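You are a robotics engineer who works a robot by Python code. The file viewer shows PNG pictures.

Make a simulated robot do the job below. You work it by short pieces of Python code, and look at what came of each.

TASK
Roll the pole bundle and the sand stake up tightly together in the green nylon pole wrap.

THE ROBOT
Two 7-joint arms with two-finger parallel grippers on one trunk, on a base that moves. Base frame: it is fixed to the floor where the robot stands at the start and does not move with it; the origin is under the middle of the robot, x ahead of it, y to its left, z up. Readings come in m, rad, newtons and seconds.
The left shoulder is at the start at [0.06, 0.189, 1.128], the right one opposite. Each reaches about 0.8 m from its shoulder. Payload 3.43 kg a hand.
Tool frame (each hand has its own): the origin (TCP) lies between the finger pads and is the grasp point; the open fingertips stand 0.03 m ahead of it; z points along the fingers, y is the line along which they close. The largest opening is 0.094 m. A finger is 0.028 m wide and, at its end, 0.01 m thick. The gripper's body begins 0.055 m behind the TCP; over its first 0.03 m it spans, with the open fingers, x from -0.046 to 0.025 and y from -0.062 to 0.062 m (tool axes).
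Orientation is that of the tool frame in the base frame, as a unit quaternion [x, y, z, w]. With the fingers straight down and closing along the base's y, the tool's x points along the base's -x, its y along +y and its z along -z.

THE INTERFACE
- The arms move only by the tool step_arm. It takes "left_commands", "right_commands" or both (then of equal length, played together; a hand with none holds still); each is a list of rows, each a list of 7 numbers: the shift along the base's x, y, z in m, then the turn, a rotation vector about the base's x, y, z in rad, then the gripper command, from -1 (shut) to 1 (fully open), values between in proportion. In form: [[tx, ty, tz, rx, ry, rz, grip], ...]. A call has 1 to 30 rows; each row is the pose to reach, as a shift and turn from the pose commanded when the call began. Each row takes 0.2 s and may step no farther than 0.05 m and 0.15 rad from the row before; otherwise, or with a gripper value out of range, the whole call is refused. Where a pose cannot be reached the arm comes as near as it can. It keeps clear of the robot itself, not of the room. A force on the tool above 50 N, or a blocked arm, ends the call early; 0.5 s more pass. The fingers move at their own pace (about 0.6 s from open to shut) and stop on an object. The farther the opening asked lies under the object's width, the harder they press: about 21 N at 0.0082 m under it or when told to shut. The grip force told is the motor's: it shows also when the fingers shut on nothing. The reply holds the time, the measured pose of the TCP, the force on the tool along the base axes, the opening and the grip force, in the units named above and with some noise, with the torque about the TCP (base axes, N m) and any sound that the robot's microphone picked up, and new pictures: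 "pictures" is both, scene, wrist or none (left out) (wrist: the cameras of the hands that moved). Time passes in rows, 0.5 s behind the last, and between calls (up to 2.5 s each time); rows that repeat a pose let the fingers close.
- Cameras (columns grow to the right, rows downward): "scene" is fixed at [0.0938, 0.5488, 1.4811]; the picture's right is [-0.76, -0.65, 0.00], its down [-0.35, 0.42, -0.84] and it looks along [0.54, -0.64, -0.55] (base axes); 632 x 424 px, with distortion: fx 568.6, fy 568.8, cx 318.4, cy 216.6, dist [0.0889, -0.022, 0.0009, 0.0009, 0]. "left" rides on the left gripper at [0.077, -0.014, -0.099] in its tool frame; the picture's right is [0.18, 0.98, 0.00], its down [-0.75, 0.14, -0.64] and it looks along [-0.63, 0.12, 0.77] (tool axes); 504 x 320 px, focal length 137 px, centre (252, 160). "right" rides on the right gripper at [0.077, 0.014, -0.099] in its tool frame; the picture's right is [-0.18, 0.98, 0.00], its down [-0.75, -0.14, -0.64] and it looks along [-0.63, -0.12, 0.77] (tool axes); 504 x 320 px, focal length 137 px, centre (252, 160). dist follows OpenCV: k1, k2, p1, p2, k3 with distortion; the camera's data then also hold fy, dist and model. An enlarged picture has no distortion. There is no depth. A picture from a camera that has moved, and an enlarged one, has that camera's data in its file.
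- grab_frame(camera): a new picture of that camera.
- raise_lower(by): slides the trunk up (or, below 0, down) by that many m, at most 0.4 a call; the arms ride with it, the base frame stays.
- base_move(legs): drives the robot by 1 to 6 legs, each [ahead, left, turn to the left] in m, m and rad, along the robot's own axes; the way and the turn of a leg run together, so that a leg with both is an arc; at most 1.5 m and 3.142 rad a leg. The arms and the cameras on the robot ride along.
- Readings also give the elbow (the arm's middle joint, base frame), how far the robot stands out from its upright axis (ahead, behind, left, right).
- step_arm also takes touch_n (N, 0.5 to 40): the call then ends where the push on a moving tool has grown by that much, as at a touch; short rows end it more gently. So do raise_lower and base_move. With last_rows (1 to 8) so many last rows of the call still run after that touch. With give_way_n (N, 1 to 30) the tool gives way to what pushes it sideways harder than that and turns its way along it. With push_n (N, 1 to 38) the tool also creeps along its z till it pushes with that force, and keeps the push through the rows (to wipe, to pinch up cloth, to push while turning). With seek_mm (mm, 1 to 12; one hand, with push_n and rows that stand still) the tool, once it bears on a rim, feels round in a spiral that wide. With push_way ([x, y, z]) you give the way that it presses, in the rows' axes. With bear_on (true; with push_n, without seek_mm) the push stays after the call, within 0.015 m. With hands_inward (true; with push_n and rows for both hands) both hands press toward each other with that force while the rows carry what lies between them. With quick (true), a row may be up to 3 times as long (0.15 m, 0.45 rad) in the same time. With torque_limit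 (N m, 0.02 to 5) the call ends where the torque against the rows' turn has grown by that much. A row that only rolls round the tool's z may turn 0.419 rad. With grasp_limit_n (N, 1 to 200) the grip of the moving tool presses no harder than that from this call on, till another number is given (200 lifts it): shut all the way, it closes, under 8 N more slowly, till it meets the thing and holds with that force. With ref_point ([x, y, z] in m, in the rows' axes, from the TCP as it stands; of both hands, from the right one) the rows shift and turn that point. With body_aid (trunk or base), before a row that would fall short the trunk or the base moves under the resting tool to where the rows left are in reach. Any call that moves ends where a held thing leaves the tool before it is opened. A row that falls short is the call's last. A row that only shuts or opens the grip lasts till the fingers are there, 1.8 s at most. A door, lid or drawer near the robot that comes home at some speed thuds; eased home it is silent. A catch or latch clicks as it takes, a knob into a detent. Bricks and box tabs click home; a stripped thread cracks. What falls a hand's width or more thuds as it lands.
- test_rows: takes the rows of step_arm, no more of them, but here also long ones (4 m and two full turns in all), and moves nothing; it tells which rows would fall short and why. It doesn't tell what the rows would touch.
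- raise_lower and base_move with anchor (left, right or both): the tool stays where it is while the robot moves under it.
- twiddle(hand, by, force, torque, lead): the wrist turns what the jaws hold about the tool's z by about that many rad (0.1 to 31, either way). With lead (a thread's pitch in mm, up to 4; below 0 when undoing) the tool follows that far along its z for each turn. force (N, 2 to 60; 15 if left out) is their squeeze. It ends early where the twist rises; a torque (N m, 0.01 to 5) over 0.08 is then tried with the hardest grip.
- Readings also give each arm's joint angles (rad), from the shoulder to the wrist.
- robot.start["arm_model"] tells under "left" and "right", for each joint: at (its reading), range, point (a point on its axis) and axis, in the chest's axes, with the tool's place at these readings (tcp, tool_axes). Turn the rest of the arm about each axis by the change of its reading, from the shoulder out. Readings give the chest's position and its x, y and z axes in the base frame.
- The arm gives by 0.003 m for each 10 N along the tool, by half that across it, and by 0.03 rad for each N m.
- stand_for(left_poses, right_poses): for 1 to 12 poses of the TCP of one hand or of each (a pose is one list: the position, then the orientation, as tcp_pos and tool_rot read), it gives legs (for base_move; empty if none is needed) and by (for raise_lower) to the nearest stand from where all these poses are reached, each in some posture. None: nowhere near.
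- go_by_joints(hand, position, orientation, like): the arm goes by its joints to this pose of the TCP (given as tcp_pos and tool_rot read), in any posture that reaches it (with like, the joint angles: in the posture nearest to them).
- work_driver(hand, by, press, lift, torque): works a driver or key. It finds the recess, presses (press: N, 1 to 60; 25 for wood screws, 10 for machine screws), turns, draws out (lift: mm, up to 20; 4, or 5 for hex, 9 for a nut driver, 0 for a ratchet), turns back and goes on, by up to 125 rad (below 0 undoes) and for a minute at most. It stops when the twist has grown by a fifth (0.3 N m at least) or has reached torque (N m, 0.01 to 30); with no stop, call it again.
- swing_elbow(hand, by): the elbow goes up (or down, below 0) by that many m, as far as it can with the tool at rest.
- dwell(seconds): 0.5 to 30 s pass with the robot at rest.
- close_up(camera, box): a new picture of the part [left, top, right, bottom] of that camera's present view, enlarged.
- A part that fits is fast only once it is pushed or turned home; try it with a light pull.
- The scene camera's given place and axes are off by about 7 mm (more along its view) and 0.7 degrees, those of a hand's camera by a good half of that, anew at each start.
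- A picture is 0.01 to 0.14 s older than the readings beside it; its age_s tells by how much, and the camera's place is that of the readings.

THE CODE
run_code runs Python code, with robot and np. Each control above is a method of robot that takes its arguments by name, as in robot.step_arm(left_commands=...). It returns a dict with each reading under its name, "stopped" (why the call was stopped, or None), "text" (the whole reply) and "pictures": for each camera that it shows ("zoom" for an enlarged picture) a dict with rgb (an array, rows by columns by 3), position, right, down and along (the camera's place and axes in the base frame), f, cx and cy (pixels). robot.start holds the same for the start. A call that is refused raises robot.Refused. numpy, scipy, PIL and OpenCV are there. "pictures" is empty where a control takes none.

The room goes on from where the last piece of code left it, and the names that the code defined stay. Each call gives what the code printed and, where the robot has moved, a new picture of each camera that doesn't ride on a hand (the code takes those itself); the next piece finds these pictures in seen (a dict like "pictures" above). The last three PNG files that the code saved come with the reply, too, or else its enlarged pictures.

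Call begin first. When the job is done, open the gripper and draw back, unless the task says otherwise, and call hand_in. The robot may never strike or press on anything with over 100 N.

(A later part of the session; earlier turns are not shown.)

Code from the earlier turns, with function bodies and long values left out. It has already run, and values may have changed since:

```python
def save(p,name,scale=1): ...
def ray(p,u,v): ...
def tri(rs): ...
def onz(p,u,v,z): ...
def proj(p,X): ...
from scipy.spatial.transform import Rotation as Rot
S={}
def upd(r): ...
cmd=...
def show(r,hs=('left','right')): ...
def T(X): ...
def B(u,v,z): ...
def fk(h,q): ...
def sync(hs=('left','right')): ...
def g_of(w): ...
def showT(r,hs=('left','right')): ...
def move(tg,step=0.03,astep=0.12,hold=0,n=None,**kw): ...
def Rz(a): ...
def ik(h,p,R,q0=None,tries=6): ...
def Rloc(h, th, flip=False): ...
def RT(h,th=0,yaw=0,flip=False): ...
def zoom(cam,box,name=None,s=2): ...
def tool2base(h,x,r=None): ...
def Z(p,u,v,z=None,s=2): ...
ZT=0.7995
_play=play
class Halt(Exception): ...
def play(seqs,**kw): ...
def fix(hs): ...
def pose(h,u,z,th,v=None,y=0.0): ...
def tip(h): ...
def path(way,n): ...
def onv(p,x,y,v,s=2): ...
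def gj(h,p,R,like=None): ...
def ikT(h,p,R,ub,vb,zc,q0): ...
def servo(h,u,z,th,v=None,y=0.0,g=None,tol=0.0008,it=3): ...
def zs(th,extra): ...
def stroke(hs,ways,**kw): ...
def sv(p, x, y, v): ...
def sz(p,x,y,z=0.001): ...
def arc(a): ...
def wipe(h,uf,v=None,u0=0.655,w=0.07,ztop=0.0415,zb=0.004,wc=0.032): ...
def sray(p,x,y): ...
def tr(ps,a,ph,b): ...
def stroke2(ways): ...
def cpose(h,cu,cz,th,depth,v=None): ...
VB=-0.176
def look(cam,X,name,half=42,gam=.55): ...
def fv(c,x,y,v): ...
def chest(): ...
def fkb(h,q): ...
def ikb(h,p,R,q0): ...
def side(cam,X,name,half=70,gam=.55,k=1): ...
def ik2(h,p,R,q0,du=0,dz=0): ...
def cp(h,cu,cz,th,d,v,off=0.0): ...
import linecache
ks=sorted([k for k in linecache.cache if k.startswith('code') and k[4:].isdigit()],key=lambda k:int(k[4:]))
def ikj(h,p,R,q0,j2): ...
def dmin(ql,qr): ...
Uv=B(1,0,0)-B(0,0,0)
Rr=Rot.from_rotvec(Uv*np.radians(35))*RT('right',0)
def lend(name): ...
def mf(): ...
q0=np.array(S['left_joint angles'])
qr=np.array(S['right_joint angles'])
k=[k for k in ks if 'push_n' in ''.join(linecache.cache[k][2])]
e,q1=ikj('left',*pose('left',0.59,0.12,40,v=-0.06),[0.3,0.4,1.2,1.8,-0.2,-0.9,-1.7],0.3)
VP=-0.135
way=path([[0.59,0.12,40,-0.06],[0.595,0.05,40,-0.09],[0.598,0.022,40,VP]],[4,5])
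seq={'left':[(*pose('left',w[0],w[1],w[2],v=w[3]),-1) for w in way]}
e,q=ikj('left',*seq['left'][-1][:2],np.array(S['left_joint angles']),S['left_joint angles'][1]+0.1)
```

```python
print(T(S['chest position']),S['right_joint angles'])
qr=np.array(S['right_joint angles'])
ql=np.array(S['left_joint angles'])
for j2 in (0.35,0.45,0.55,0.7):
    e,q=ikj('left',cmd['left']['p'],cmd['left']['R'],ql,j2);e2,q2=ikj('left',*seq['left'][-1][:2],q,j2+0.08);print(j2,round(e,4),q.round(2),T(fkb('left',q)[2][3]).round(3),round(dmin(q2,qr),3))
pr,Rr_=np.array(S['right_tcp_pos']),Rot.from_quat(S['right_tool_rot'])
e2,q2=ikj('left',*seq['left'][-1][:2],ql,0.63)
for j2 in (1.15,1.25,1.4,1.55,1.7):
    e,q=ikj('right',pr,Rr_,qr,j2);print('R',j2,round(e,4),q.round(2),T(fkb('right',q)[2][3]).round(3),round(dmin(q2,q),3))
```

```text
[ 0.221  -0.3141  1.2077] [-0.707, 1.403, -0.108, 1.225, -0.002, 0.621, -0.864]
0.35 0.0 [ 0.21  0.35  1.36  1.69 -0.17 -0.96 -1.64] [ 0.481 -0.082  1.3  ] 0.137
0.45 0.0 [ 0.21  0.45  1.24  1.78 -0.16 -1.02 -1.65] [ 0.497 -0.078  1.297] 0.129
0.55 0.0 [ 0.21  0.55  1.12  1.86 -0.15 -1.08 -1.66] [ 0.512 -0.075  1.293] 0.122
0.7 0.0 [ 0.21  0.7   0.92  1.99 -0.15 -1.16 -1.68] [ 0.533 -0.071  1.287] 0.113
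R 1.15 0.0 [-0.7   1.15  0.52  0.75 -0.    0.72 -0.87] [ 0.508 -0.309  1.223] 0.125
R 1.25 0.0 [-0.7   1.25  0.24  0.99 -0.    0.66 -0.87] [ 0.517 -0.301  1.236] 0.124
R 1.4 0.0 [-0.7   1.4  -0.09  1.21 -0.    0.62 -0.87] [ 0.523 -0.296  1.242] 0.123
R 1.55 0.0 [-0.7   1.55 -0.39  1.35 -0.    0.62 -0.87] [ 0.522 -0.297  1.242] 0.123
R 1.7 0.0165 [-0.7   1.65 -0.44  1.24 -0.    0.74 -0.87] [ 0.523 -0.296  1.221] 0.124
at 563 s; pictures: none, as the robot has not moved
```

```python
r=upd(robot.swing_elbow(hand='left',by=0.02));print(r['stopped'],r['left_joint angles']);sync(['left'])
VP=-0.128
way=path([[0.595,0.05,40,-0.09],[0.599,0.020,40,VP]],[5])
seq={'left':[(*pose('left',w[0],w[1],w[2],v=w[3]),-1) for w in way]}
e,q=ikj('left',*seq['left'][-1][:2],np.array(S['left_joint angles']),S['left_joint angles'][1]+0.1);print(q.round(2),dmin(q,qr))
if dmin(q,qr)>0.13:
    play(seq);print(S['left_joint angles'],dmin(np.array(S['left_joint angles']),np.array(S['right_joint angles'])))
    move({'left':(*pose('left',0.599,0.004,40,v=VP),-1)},step=.002,touch_n=2);print(tip('left'));mf()
cz3=zoom('scene',[180,230,340,390],'z3.png',2)
```

```text
None [0.227, 0.492, 1.152, 1.855, -0.171, -1.051, -1.665]
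[-0.01  0.59  1.21  1.71  0.01 -1.07 -1.57] 0.1324447386359601
left uvz [ 0.5798 -0.1269  0.8415] z [ 0.642 -0.005 -0.766] y [ 0.766 -0.005  0.642] F [ 0.4 -0.  -0.7] open 0.0003 gf 2.3
[-0.009, 0.609, 1.183, 1.738, 0.003, -1.087, -1.571] 0.1316941064148262
STOPPED stopped in row 9 (left hand): the force on the tool changed by as much as was asked; the commanded pose now lies on the row's line, as far along as the tool got
left uvz [ 0.58   -0.129   0.8306] z [ 0.642 -0.005 -0.766] y [ 0.766 -0.005  0.642] F [ 0.5 -0.7  0.3] open 0.0003 gf 1.8
(array([ 0.5993, -0.1291,  0.0081]), 40.0)
FL [0.04 0.31 0.69] FR [-0.2  -0.08 -0.93] open 0.0003 0.038 gf 2.0 13.8
at 568 s; pictures: scene, z3.png
```

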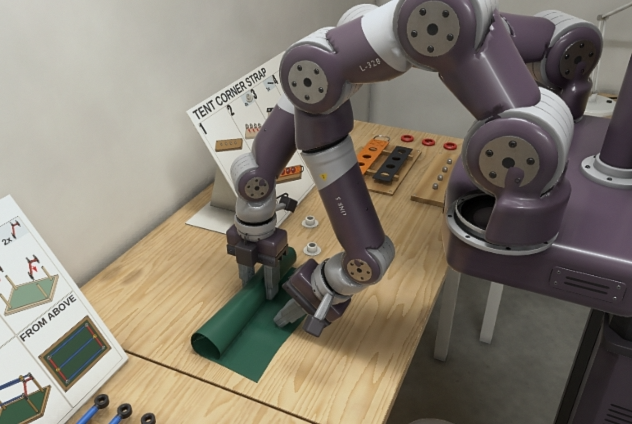

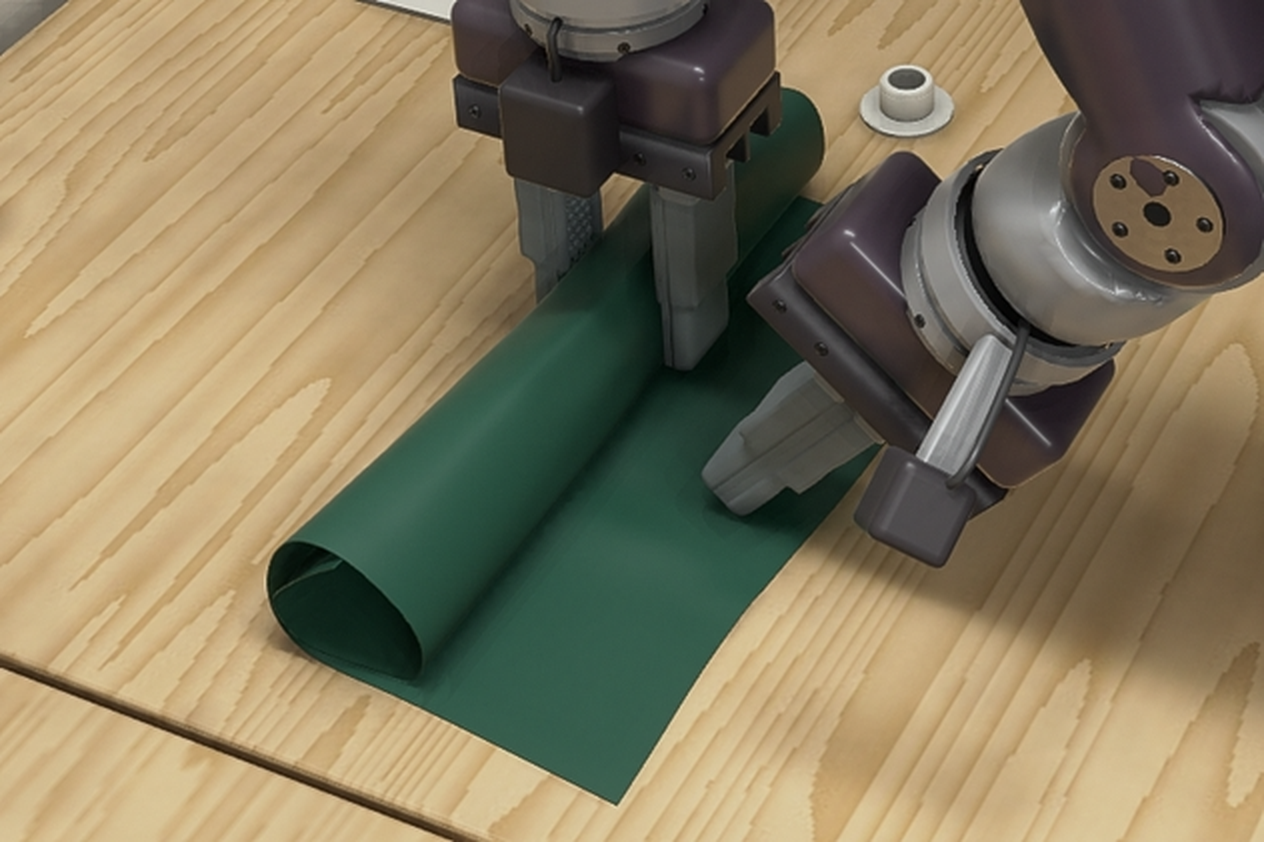

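```python
fix(['right']);print(tip('right'))
move({'right':(*pose('right',0.6645,0.0045,0,v=VB),-1)},step=.0015,hold=1);print(tip('right'))
play({'right':[(*pose('right',0.6645+0.001*k,0.0045,0,v=VB),g_of(0.039+0.002*k)) for k in (2,3,4,4,4)]});mf();print(tip('right'))
lend('z1.png')
c=look('right',B(0.664,-0.21,ZT+0.02),'z2.png',half=70)
cz3=zoom('scene',[180,230,340,390],'z3.png',2)
```

```text
(array([ 0.6642, -0.1762,  0.0084]), 0.1)
right uvz [ 0.6647 -0.1756  0.8365] z [ 0.001 -0.002 -1.   ] y [-1.    -0.    -0.001] F [0.6 0.8 3. ] open 0.038 gf 14.6
(array([ 0.6648, -0.1757,  0.007 ]), 0.1)
right uvz [ 0.6697 -0.177   0.8347] z [-0.006  0.005 -1.   ] y [-1.    -0.003  0.006] F [-0.6  0.2 -0.3] open 0.0465 gf 0.3
FL [ 0.31 -0.    0.23] FR [ 0.06  0.13 -0.31] open 0.0003 0.0465 gf 1.9 0.5
(array([ 0.6694, -0.1769,  0.0052]), -0.5)
at 572 s; pictures: scene, z1.png, z2.png, z3.png
```

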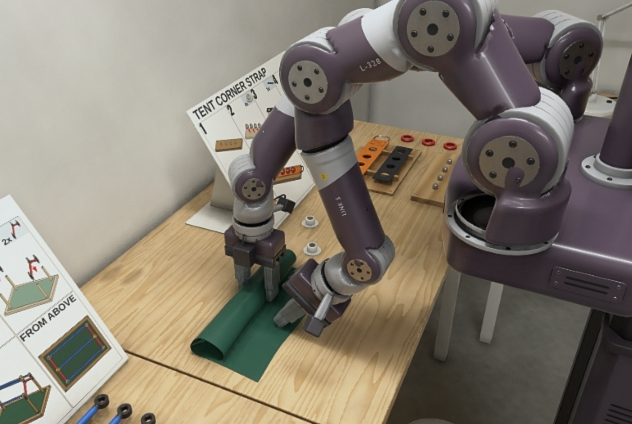

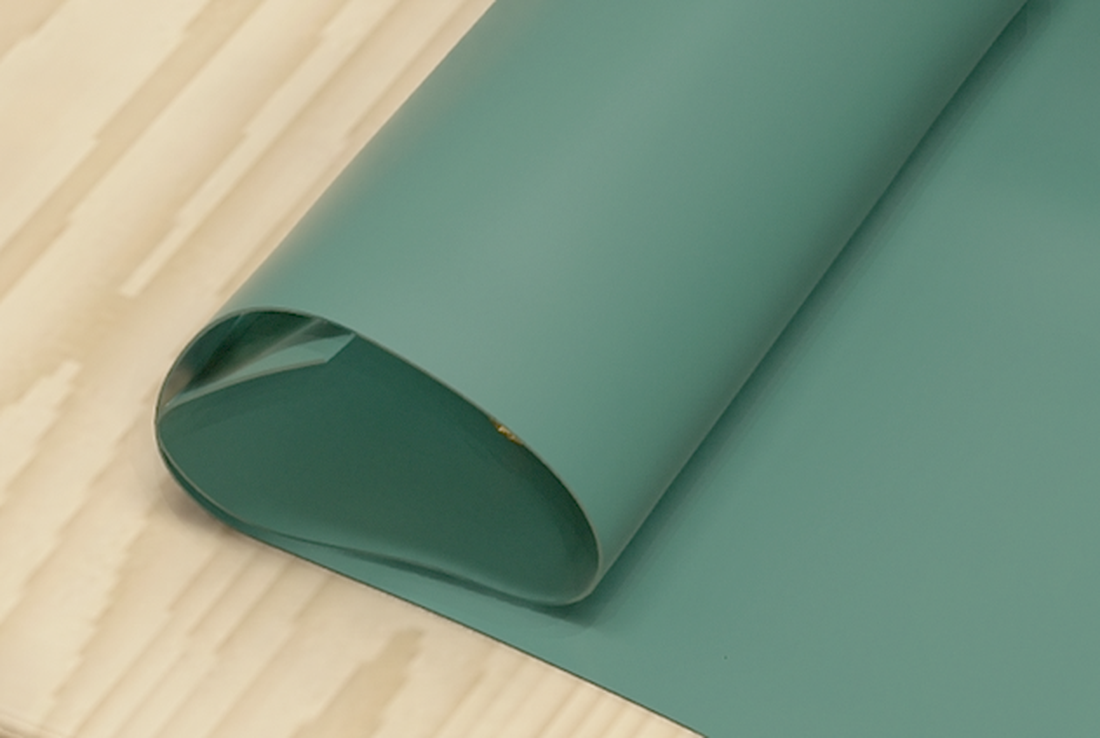

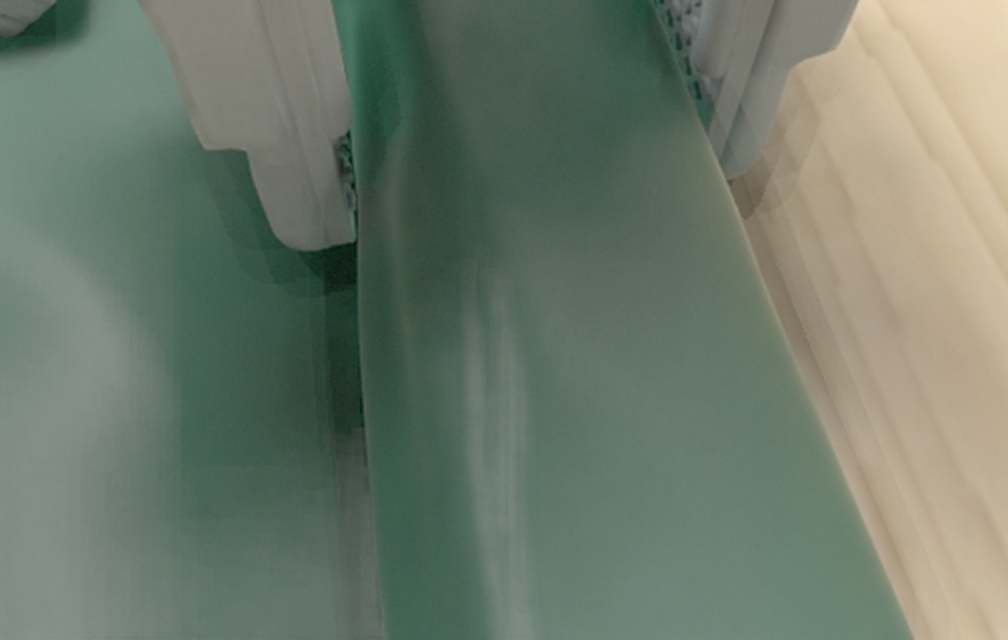

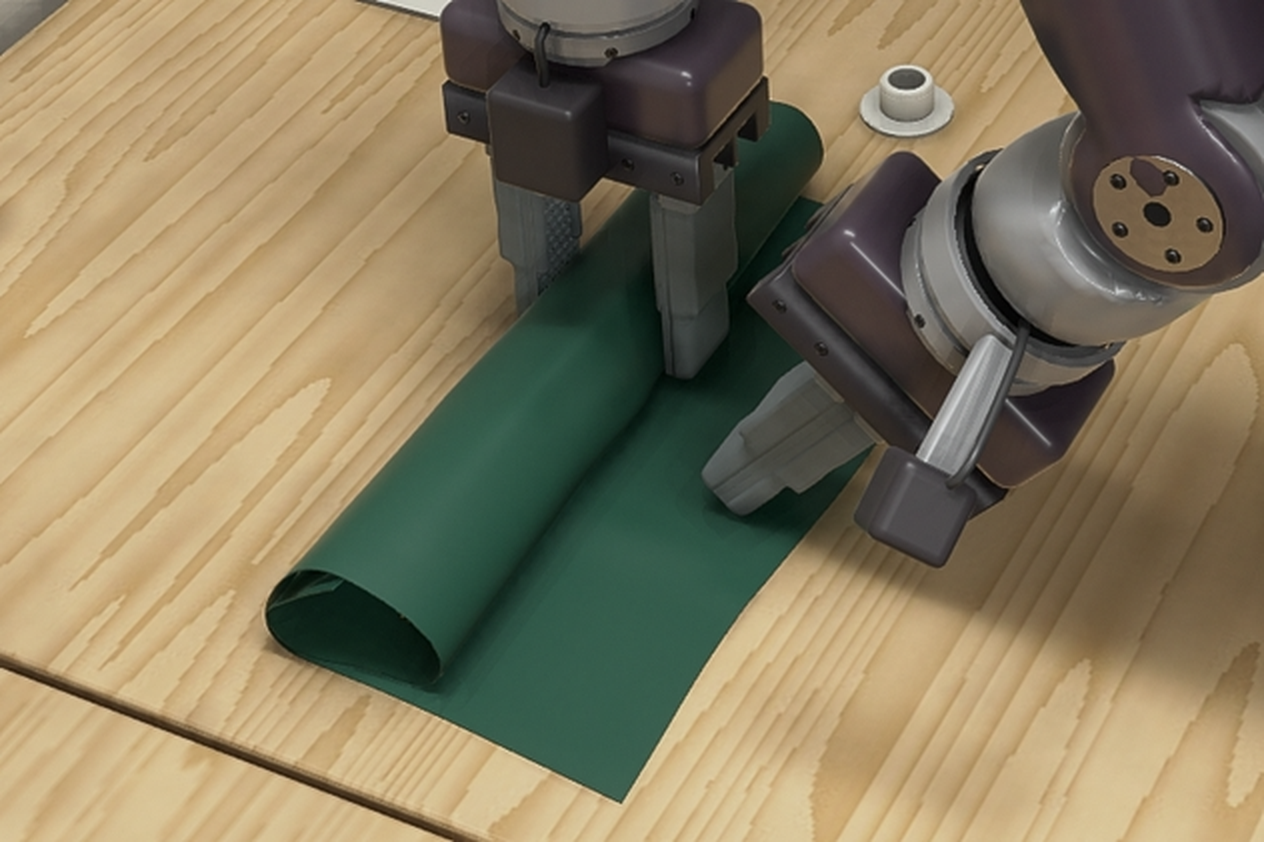

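```python
def pull(du,pn=2.5,dv=0.0,n=None,h='left'):
    sync([h]);p0=cmd[h]['p'].copy();d=B(du,dv,0)-B(0,0,0)
    n=n or int(np.ceil(np.hypot(du,dv)/.002))
    s=[(p0,cmd[h]['R'],cmd[h]['g'])]*2+[(p0+d*(i+1)/n,cmd[h]['R'],cmd[h]['g']) for i in range(n)]
    r=_play({h:s},push_n=pn,push_way=[0,0,-1],quiet=True);sync([h]);print(r['stopped'],tip(h),'FL',T(r['left_ft_force']).round(1),'FR',T(r['right_ft_force']).round(1));return r
pull(-0.012);mf()
lend('z1.png')
pull(-0.008);mf()
lend('z2.png')
cz3=zoom('scene',[180,230,340,390],'z3.png',2)
```

```text
None (array([ 0.5877, -0.127 ,  0.0074]), 40.3) FL [ 0.4 -0.8  4. ] FR [-1.4 -0.8 -0.1]
FL [1.21 0.18 3.08] FR [-0.22  0.33 -0.14] open 0.0003 0.0465 gf 2.3 0.2
None (array([ 0.5808, -0.1292,  0.0074]), 40.4) FL [1.8 0.1 2.6] FR [-0.6  0.5  0.4]
FL [ 1.32 -0.15  2.88] FR [-0.53  0.22  0.21] open 0.0003 0.0466 gf 2.0 0.7
at 577 s; pictures: scene, z1.png, z2.png, z3.png
```

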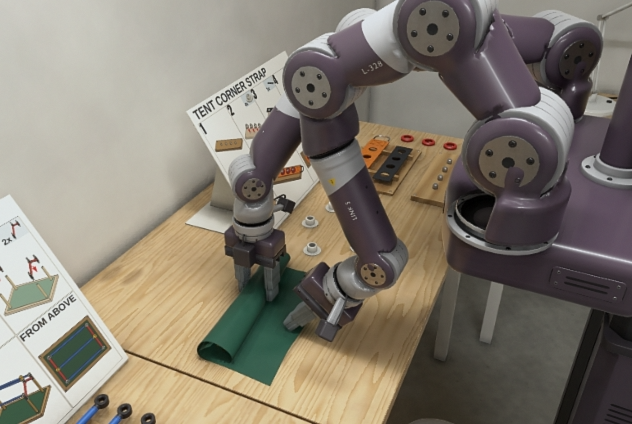

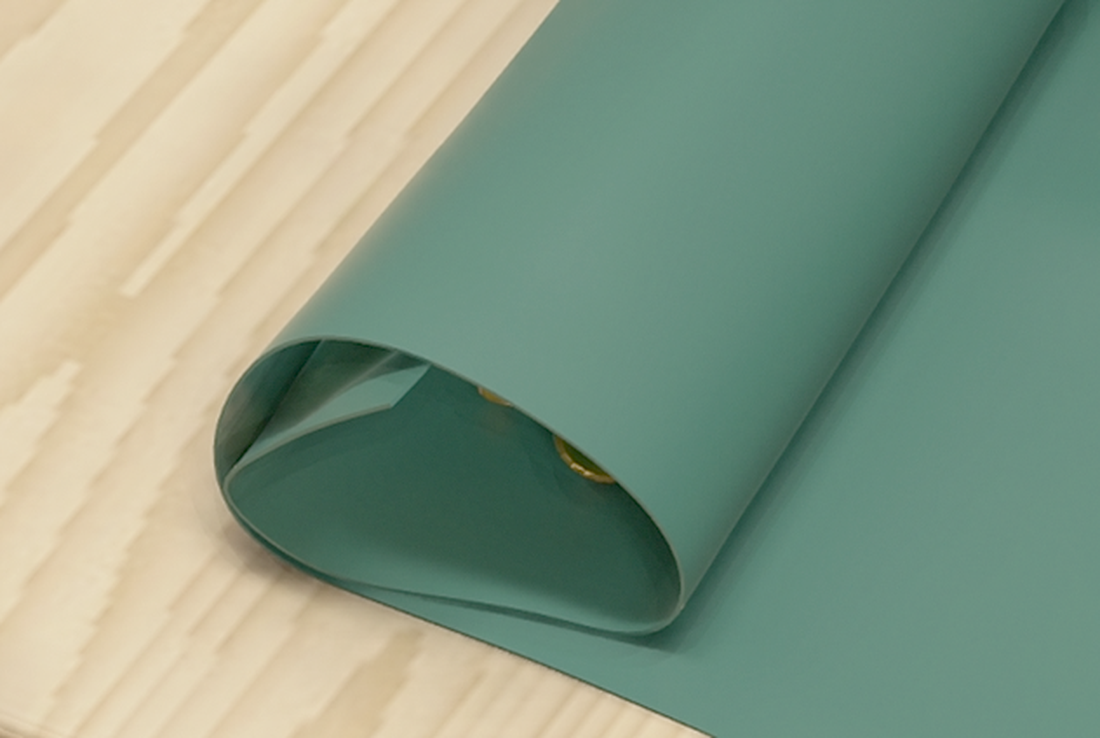

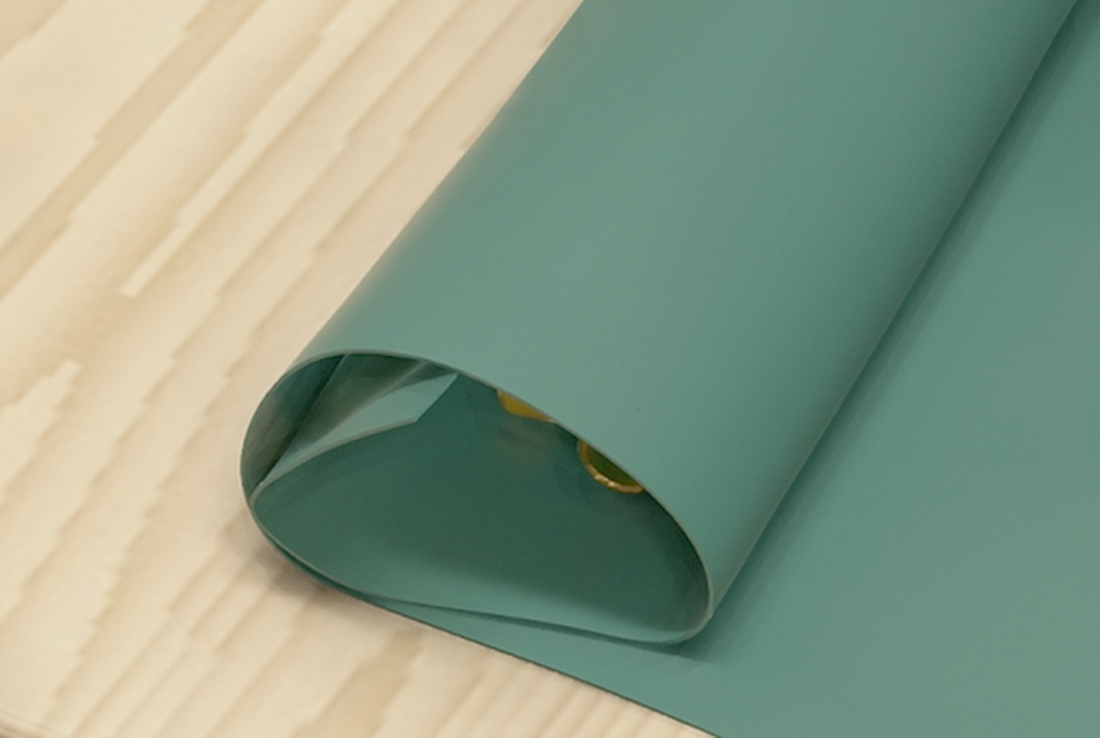

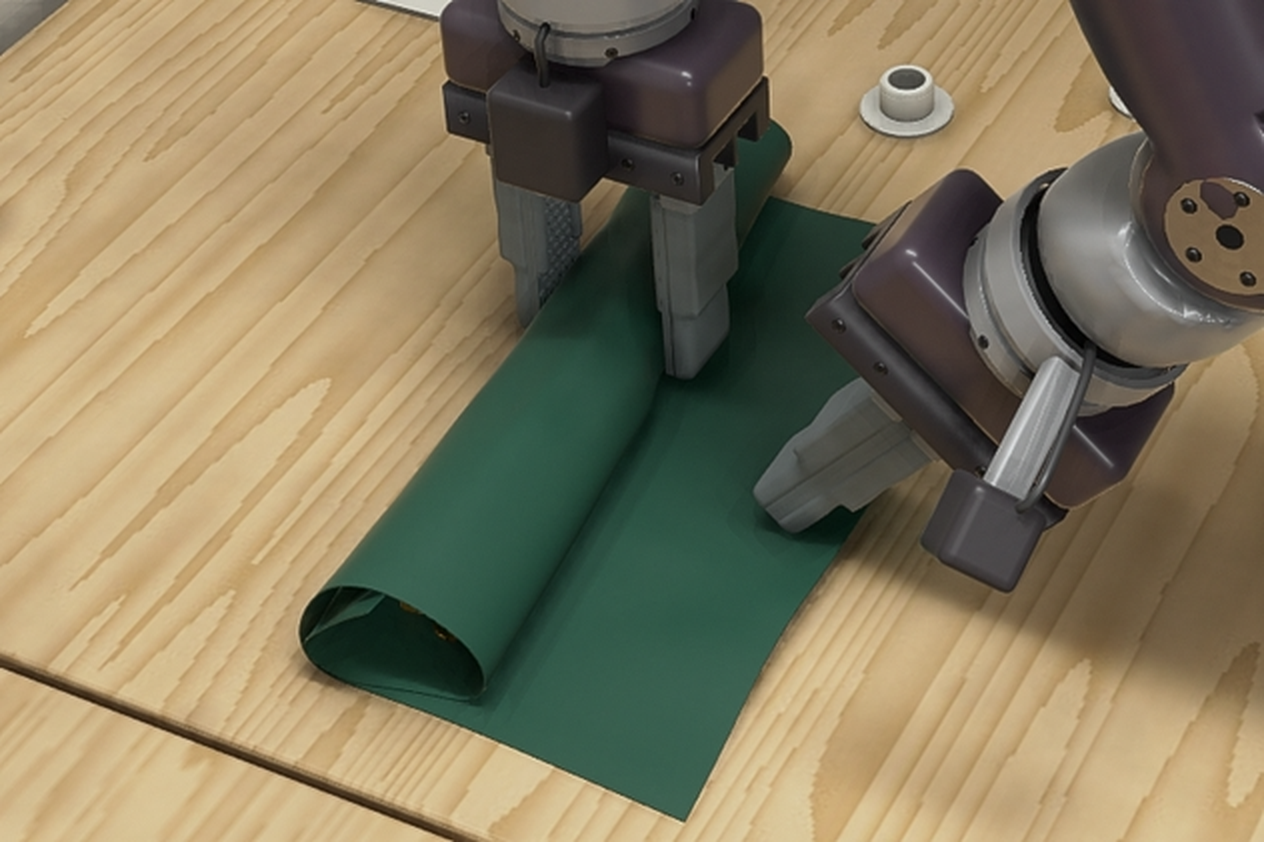

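```python
fix(['right']);t0,_=tip('right');print(t0)
play({'right':[(*pose('right',0.6685-0.001*k,0.0035,0,v=VB),g_of(0.0465-0.002*k)) for k in (0,1,2,3)]},quiet=True)
move({'right':(*pose('right',0.6655,0.0035,0,v=VB),-1)},hold=5,grasp_limit_n=10);mf();print(tip('right'))
lend('z1.png')
move({'right':(*pose('right',0.6655,0.010,0,v=VB),-1)},step=.0015,hold=1);mf();print(tip('right'))
lend('z2.png')
cz3=zoom('scene',[180,230,340,390],'z3.png',2)
```

```text
[ 0.6693 -0.1769  0.0051]
right uvz [ 0.6657 -0.1748  0.8332] z [ 0.004 -0.002 -1.   ] y [-1.     0.004 -0.004] F [-0.1  1.   0.3] open 0.0396 gf 9.7
FL [1.24 0.16 3.17] FR [-0.55  0.25  0.16] open 0.0003 0.0396 gf 1.7 10.3
(array([ 0.6658, -0.1748,  0.0037]), 0.2)
right uvz [ 0.6634 -0.1743  0.839 ] z [ 0.005 -0.004 -1.   ] y [-1.     0.004 -0.005] F [ 0.  -0.6 -1.1] open 0.0396 gf 9.9
FL [ 0.56 -0.12  2.98] FR [-0.51  0.23 -1.32] open 0.0003 0.0396 gf 1.4 10.0
(array([ 0.6636, -0.1743,  0.0095]), 0.3)
at 583 s; pictures: scene, z1.png, z2.png, z3.png
```

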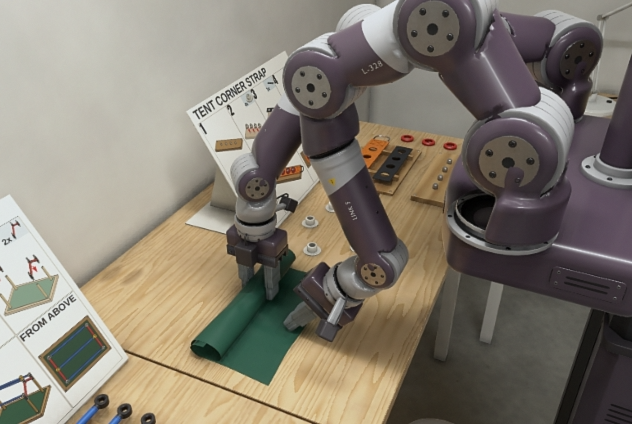

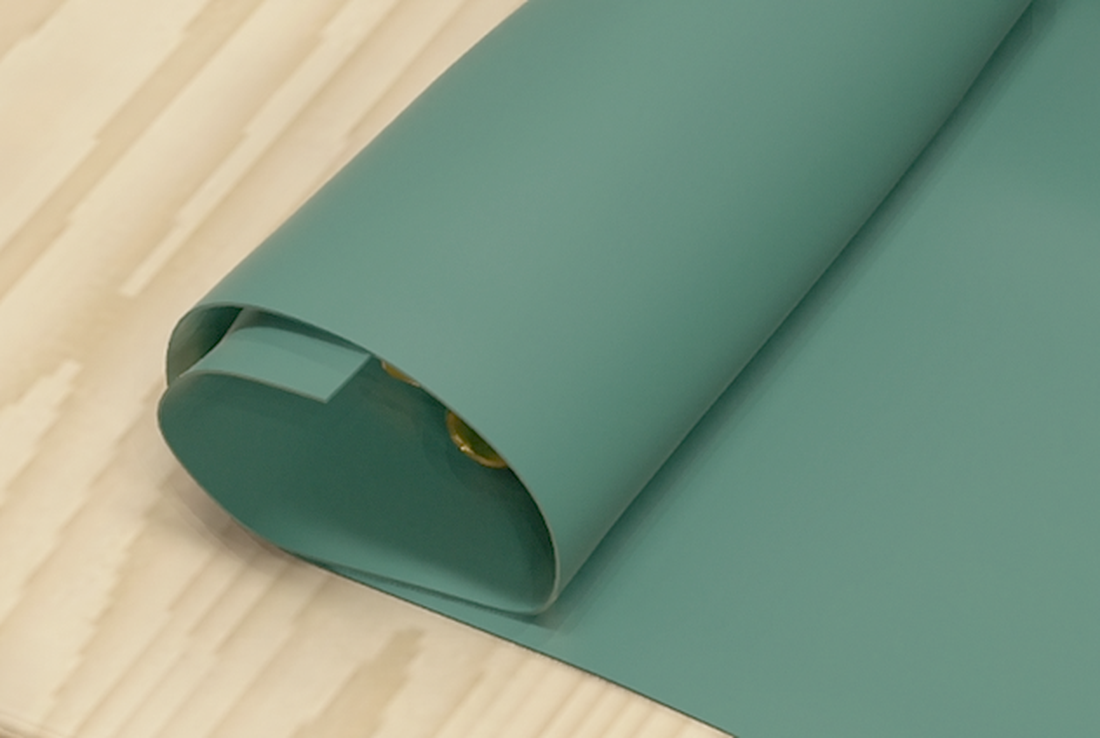

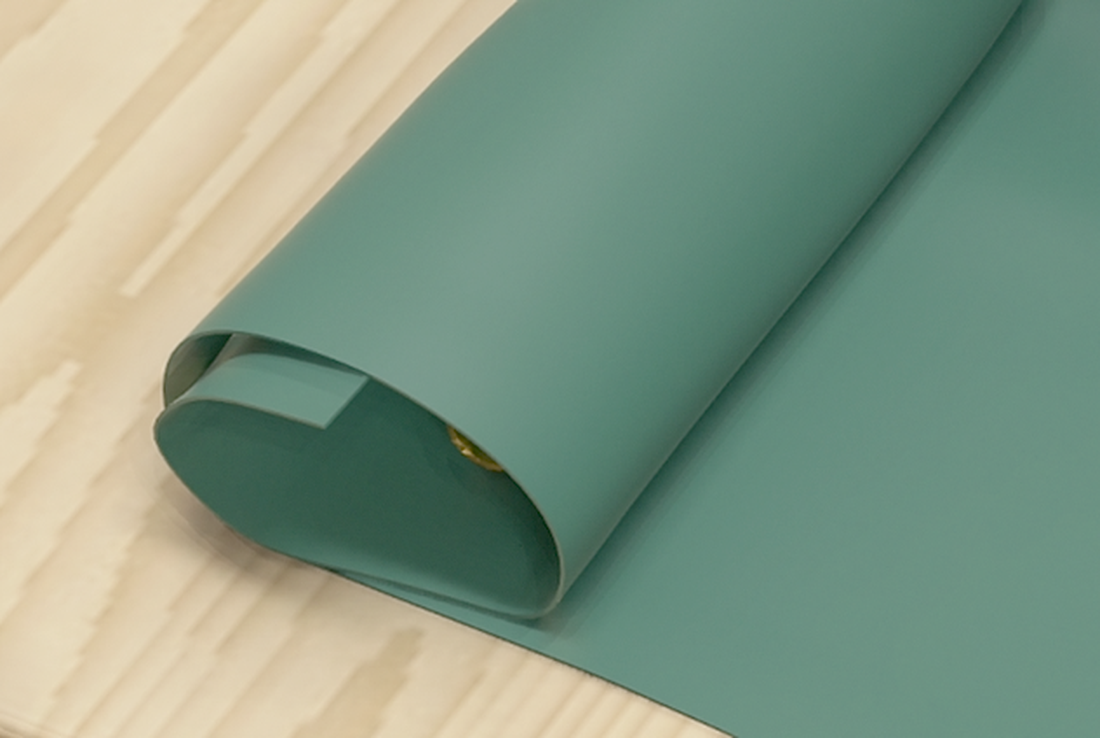

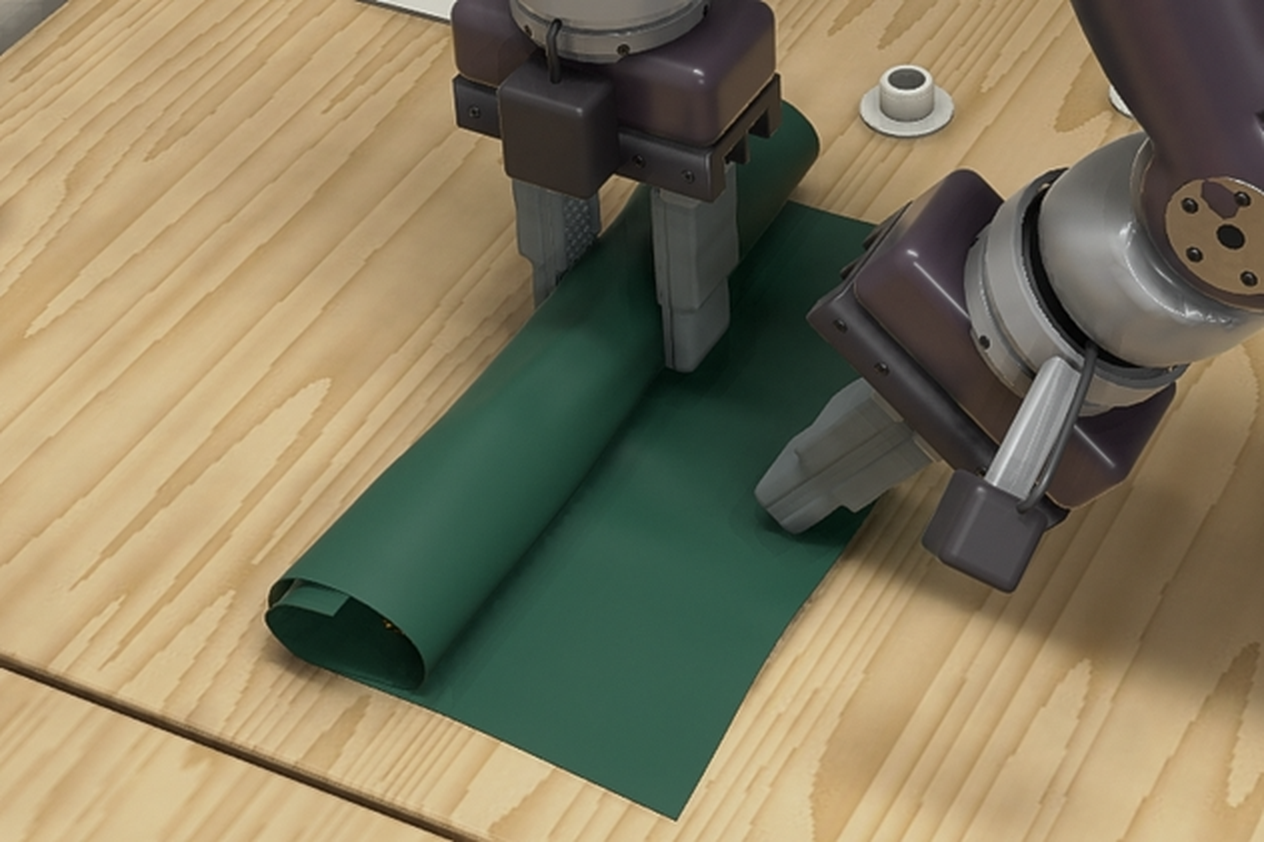

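```python
sync(['left']);t0,_=tip('left')
move({'left':(*pose('left',t0[0],0.018,40,v=t0[1]),-1)},step=.004,quiet=True)
lend('z1.png')
move({'left':(*pose('left',0.603,0.016,38,v=-0.052),-1)},step=.015,quiet=True)
move({'left':(*pose('left',0.603,0.004,38,v=-0.052),-1)},step=.002,touch_n=2);print(tip('left'))
pull(-0.008);mf()
lend('z2.png')
cz3=zoom('scene',[180,230,340,390],'z3.png',2)
```

```text
STOPPED stopped in row 7 (left hand): the force on the tool changed by as much as was asked; the commanded pose now lies on the row's line, as far along as the tool got
left uvz [ 0.5847 -0.0517  0.8306] z [ 0.613  0.002 -0.79 ] y [ 0.79  -0.004  0.613] F [-0.2  0.3  0.9] open 0.0003 gf 1.9
(array([ 0.6031, -0.0517,  0.0074]), 37.8)
None (array([ 0.5961, -0.0511,  0.0076]), 37.9) FL [ 2.  -0.3  3.2] FR [-0.9  0.  -1. ]
FL [ 1.67 -0.97  2.52] FR [-0.81  0.56 -1.49] open 0.0003 0.0396 gf 1.9 10.1
at 590 s; pictures: scene, z1.png, z2.png, z3.png
```

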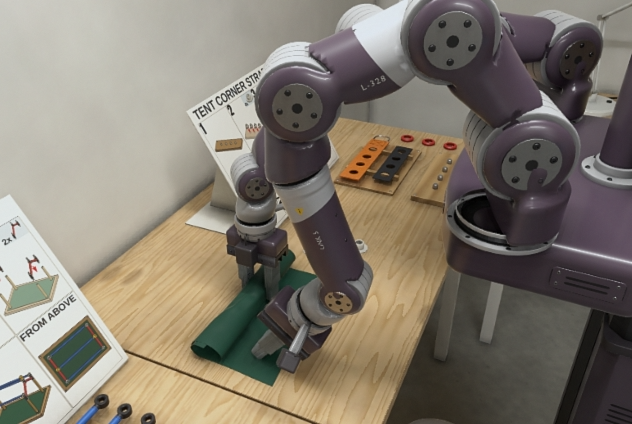

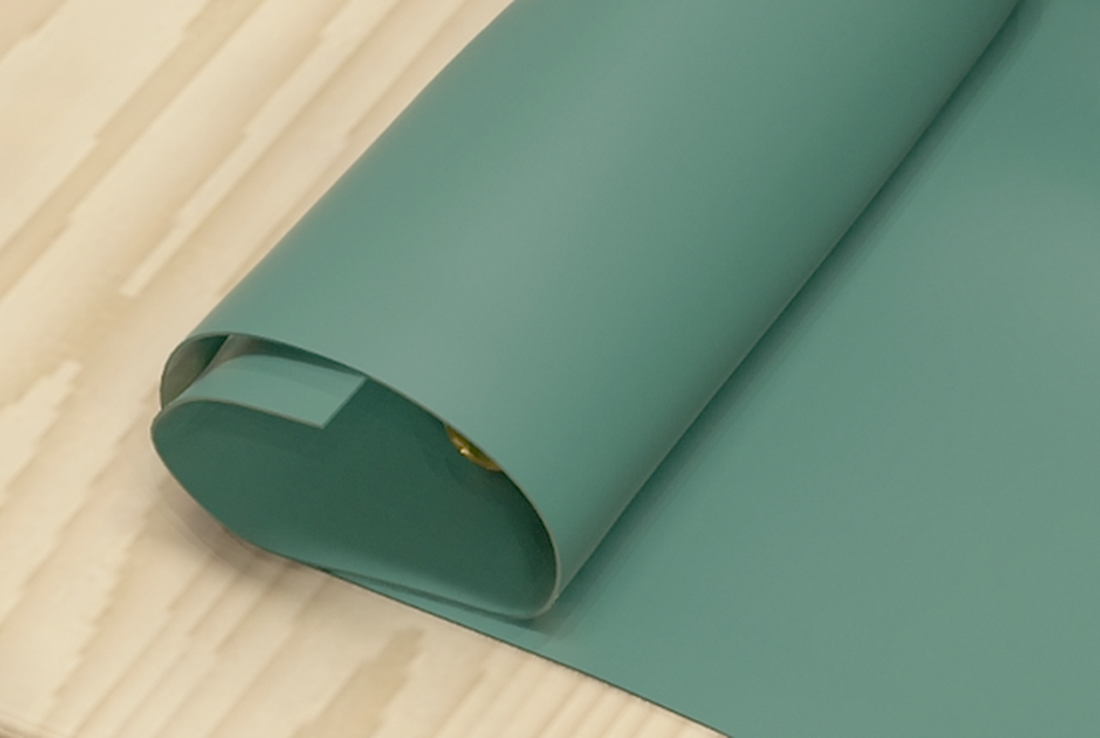

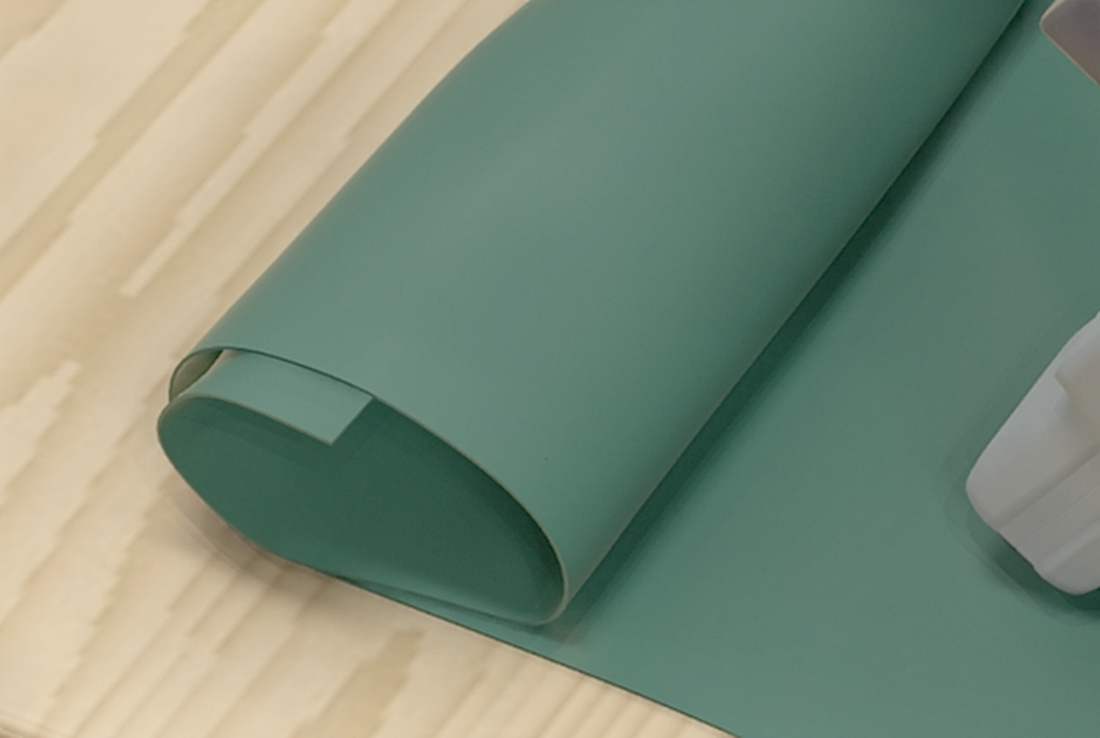

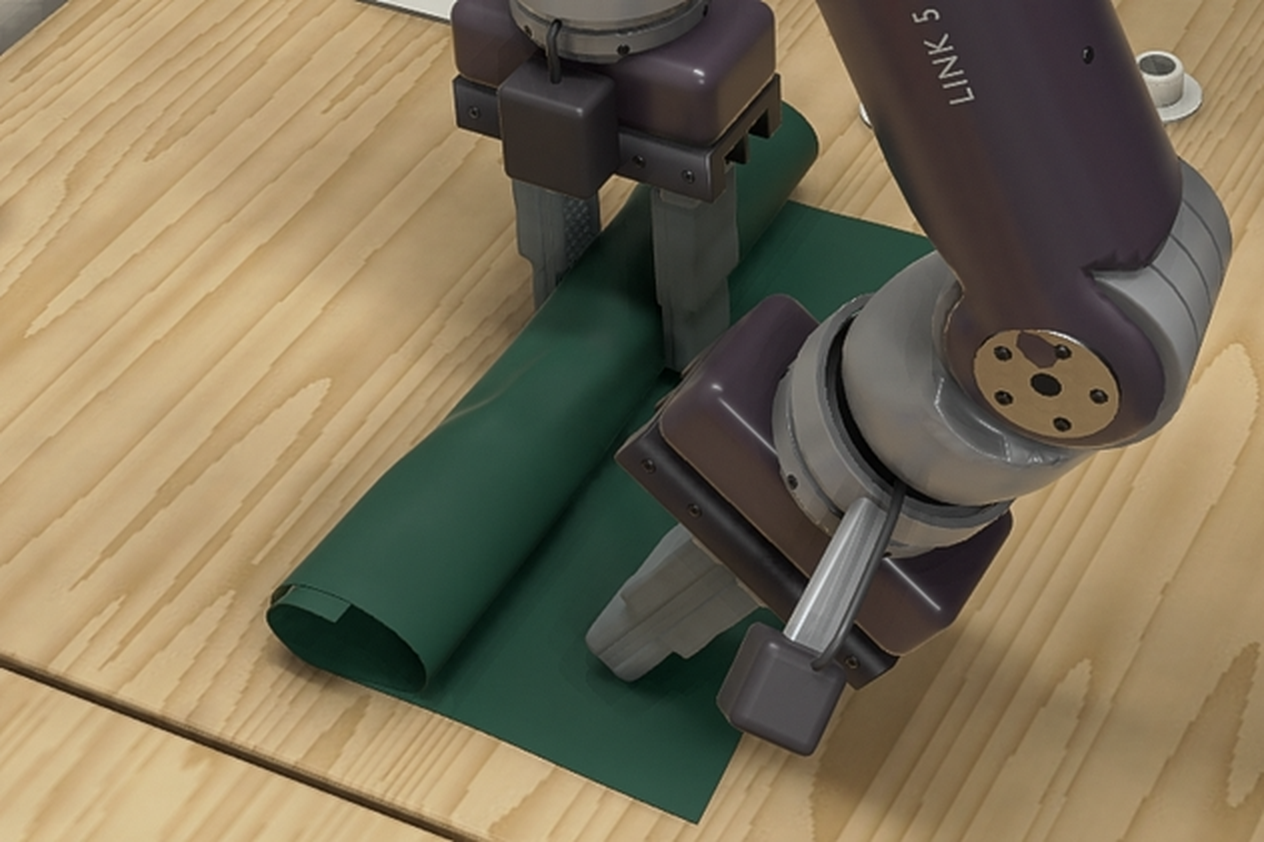

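```python
fix(['right']);t0,_=tip('right');print(t0)
move({'right':(*pose('right',t0[0]+0.003,0.0030,0,v=t0[1]),-1)},step=.0012,hold=1);mf();print(tip('right'))
uR=t0[0]+0.003
play({'right':[(*pose('right',uR,0.0035,0,v=t0[1]),g_of(w)) for w in (.044,.05,.056,.062,.062)]},quiet=True)
move({'right':(*pose('right',uR,0.075,0,v=t0[1]),g_of(.062))},step=.008,quiet=True)
sync(['left']);t1,_=tip('left')
move({'left':(*pose('left',t1[0],0.02,38,v=t1[1]),-1)},step=.004,quiet=True)
move({'left':(*pose('left',0.59,0.12,38,v=-0.03),-1)},step=.02,quiet=True)
lend('z1.png')
n=9;p0,R0=cmd['right']['p'],cmd['right']['R'];pr=B(0.655,-0.325,ZT+0.068);rv=(Rr*R0.inv()).as_rotvec()
seq={'right':[(p0+(pr-p0)*(i+1)/n+np.array([0,0,0.02*np.sin(np.pi*(i+1)/n)]),Rot.from_rotvec(rv*(i+1)/n)*R0,g_of(0.08)) for i in range(n)]}
_play(seq,test=True)
cz3=zoom('scene',[180,230,340,390],'z3.png',2)
```

```text
[ 0.6636 -0.1742  0.0094]
right uvz [ 0.6662 -0.1743  0.8336] z [ 0.001 -0.002 -1.   ] y [-1.     0.001 -0.001] F [-1.8  0.6  1.3] open 0.0396 gf 10.0
FL [ 1.76 -0.72  2.88] FR [-1.71  0.5   2.  ] open 0.0003 0.0396 gf 1.6 10.1
(array([ 0.6663, -0.1744,  0.0041]), 0.2)
every row is in reach
at 600 s; pictures: scene, z1.png, z3.png
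```

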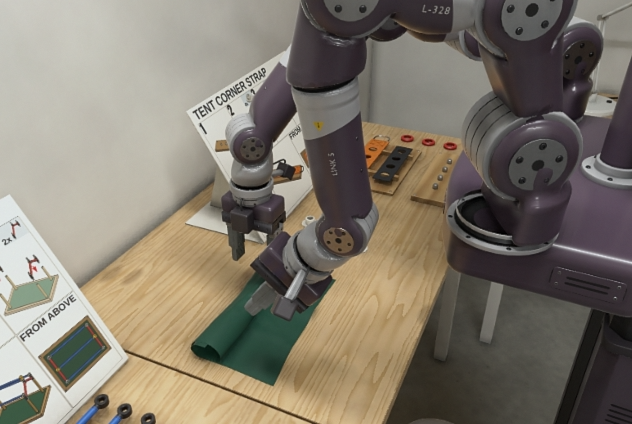

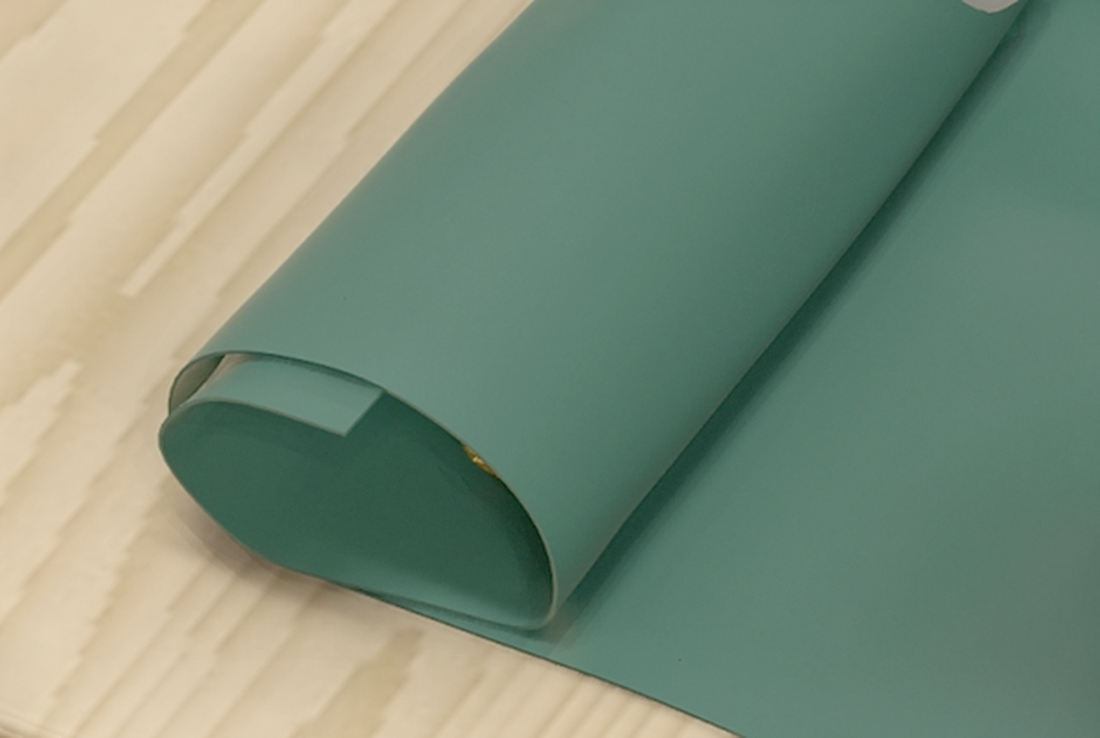

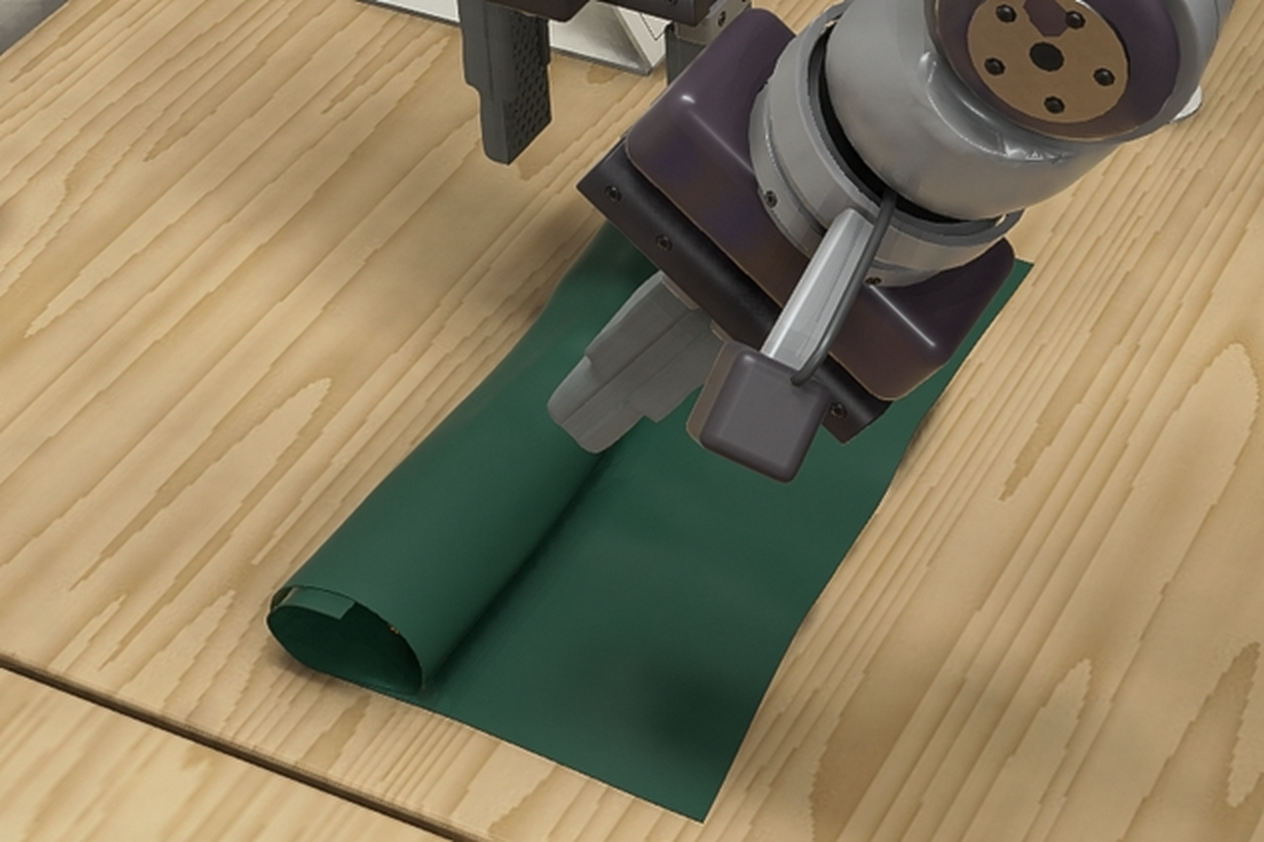

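```python
play(seq);print(S['right_joint angles'])
c=look('right',B(0.663,-0.275,ZT+0.02),'z1.png',half=42,gam=.5);cR=c
q0=np.array(S['left_joint angles'])
e,q1=ikb('left',*pose('left',0.665,0.12,0,v=-0.126),[0,0.9,0.2,1.7,0,0.3,-1.57]);print(e,q1.round(2))
move({'left':(*pose('left',0.62,0.14,35,v=-0.126),g_of(.066))},step=.02,quiet=True);print(S['left_joint angles'])
move({'left':(*pose('left',0.666,0.075,0,v=-0.126),g_of(.066))},step=.02,astep=.08);print(S['left_joint angles'])
cL=look('left',B(0.666,-0.10,ZT+0.02),'z2.png',half=70)
cz3=zoom('scene',[180,230,340,390],'z3.png',2)
```

```text
right uvz [ 0.6562 -0.3255  0.8687] z [ 0.005  0.574 -0.819] y [-1.     0.004 -0.004] F [-0.2  0.6 -0.1] open 0.0805 gf 0.0
[-0.161, 0.932, 0.438, 1.569, 1.45, 0.607, -2.794]
6.3003023486982805e-09 [ 0.    0.71  0.21  1.83 -0.    0.39 -1.57]
[0.0, 0.166, 0.918, 2.105, -0.003, -0.656, -1.566]
left uvz [ 0.6658 -0.1274  0.9045] z [-0.004  0.005 -1.   ] y [ 1.     0.003 -0.004] F [-0.1 -0.2  0.2] open 0.0664 gf 0.0
[-0.005, 0.66, 0.553, 1.573, -0.012, 0.358, -1.555]
at 607 s; pictures: scene, z1.png, z2.png, z3.png
```

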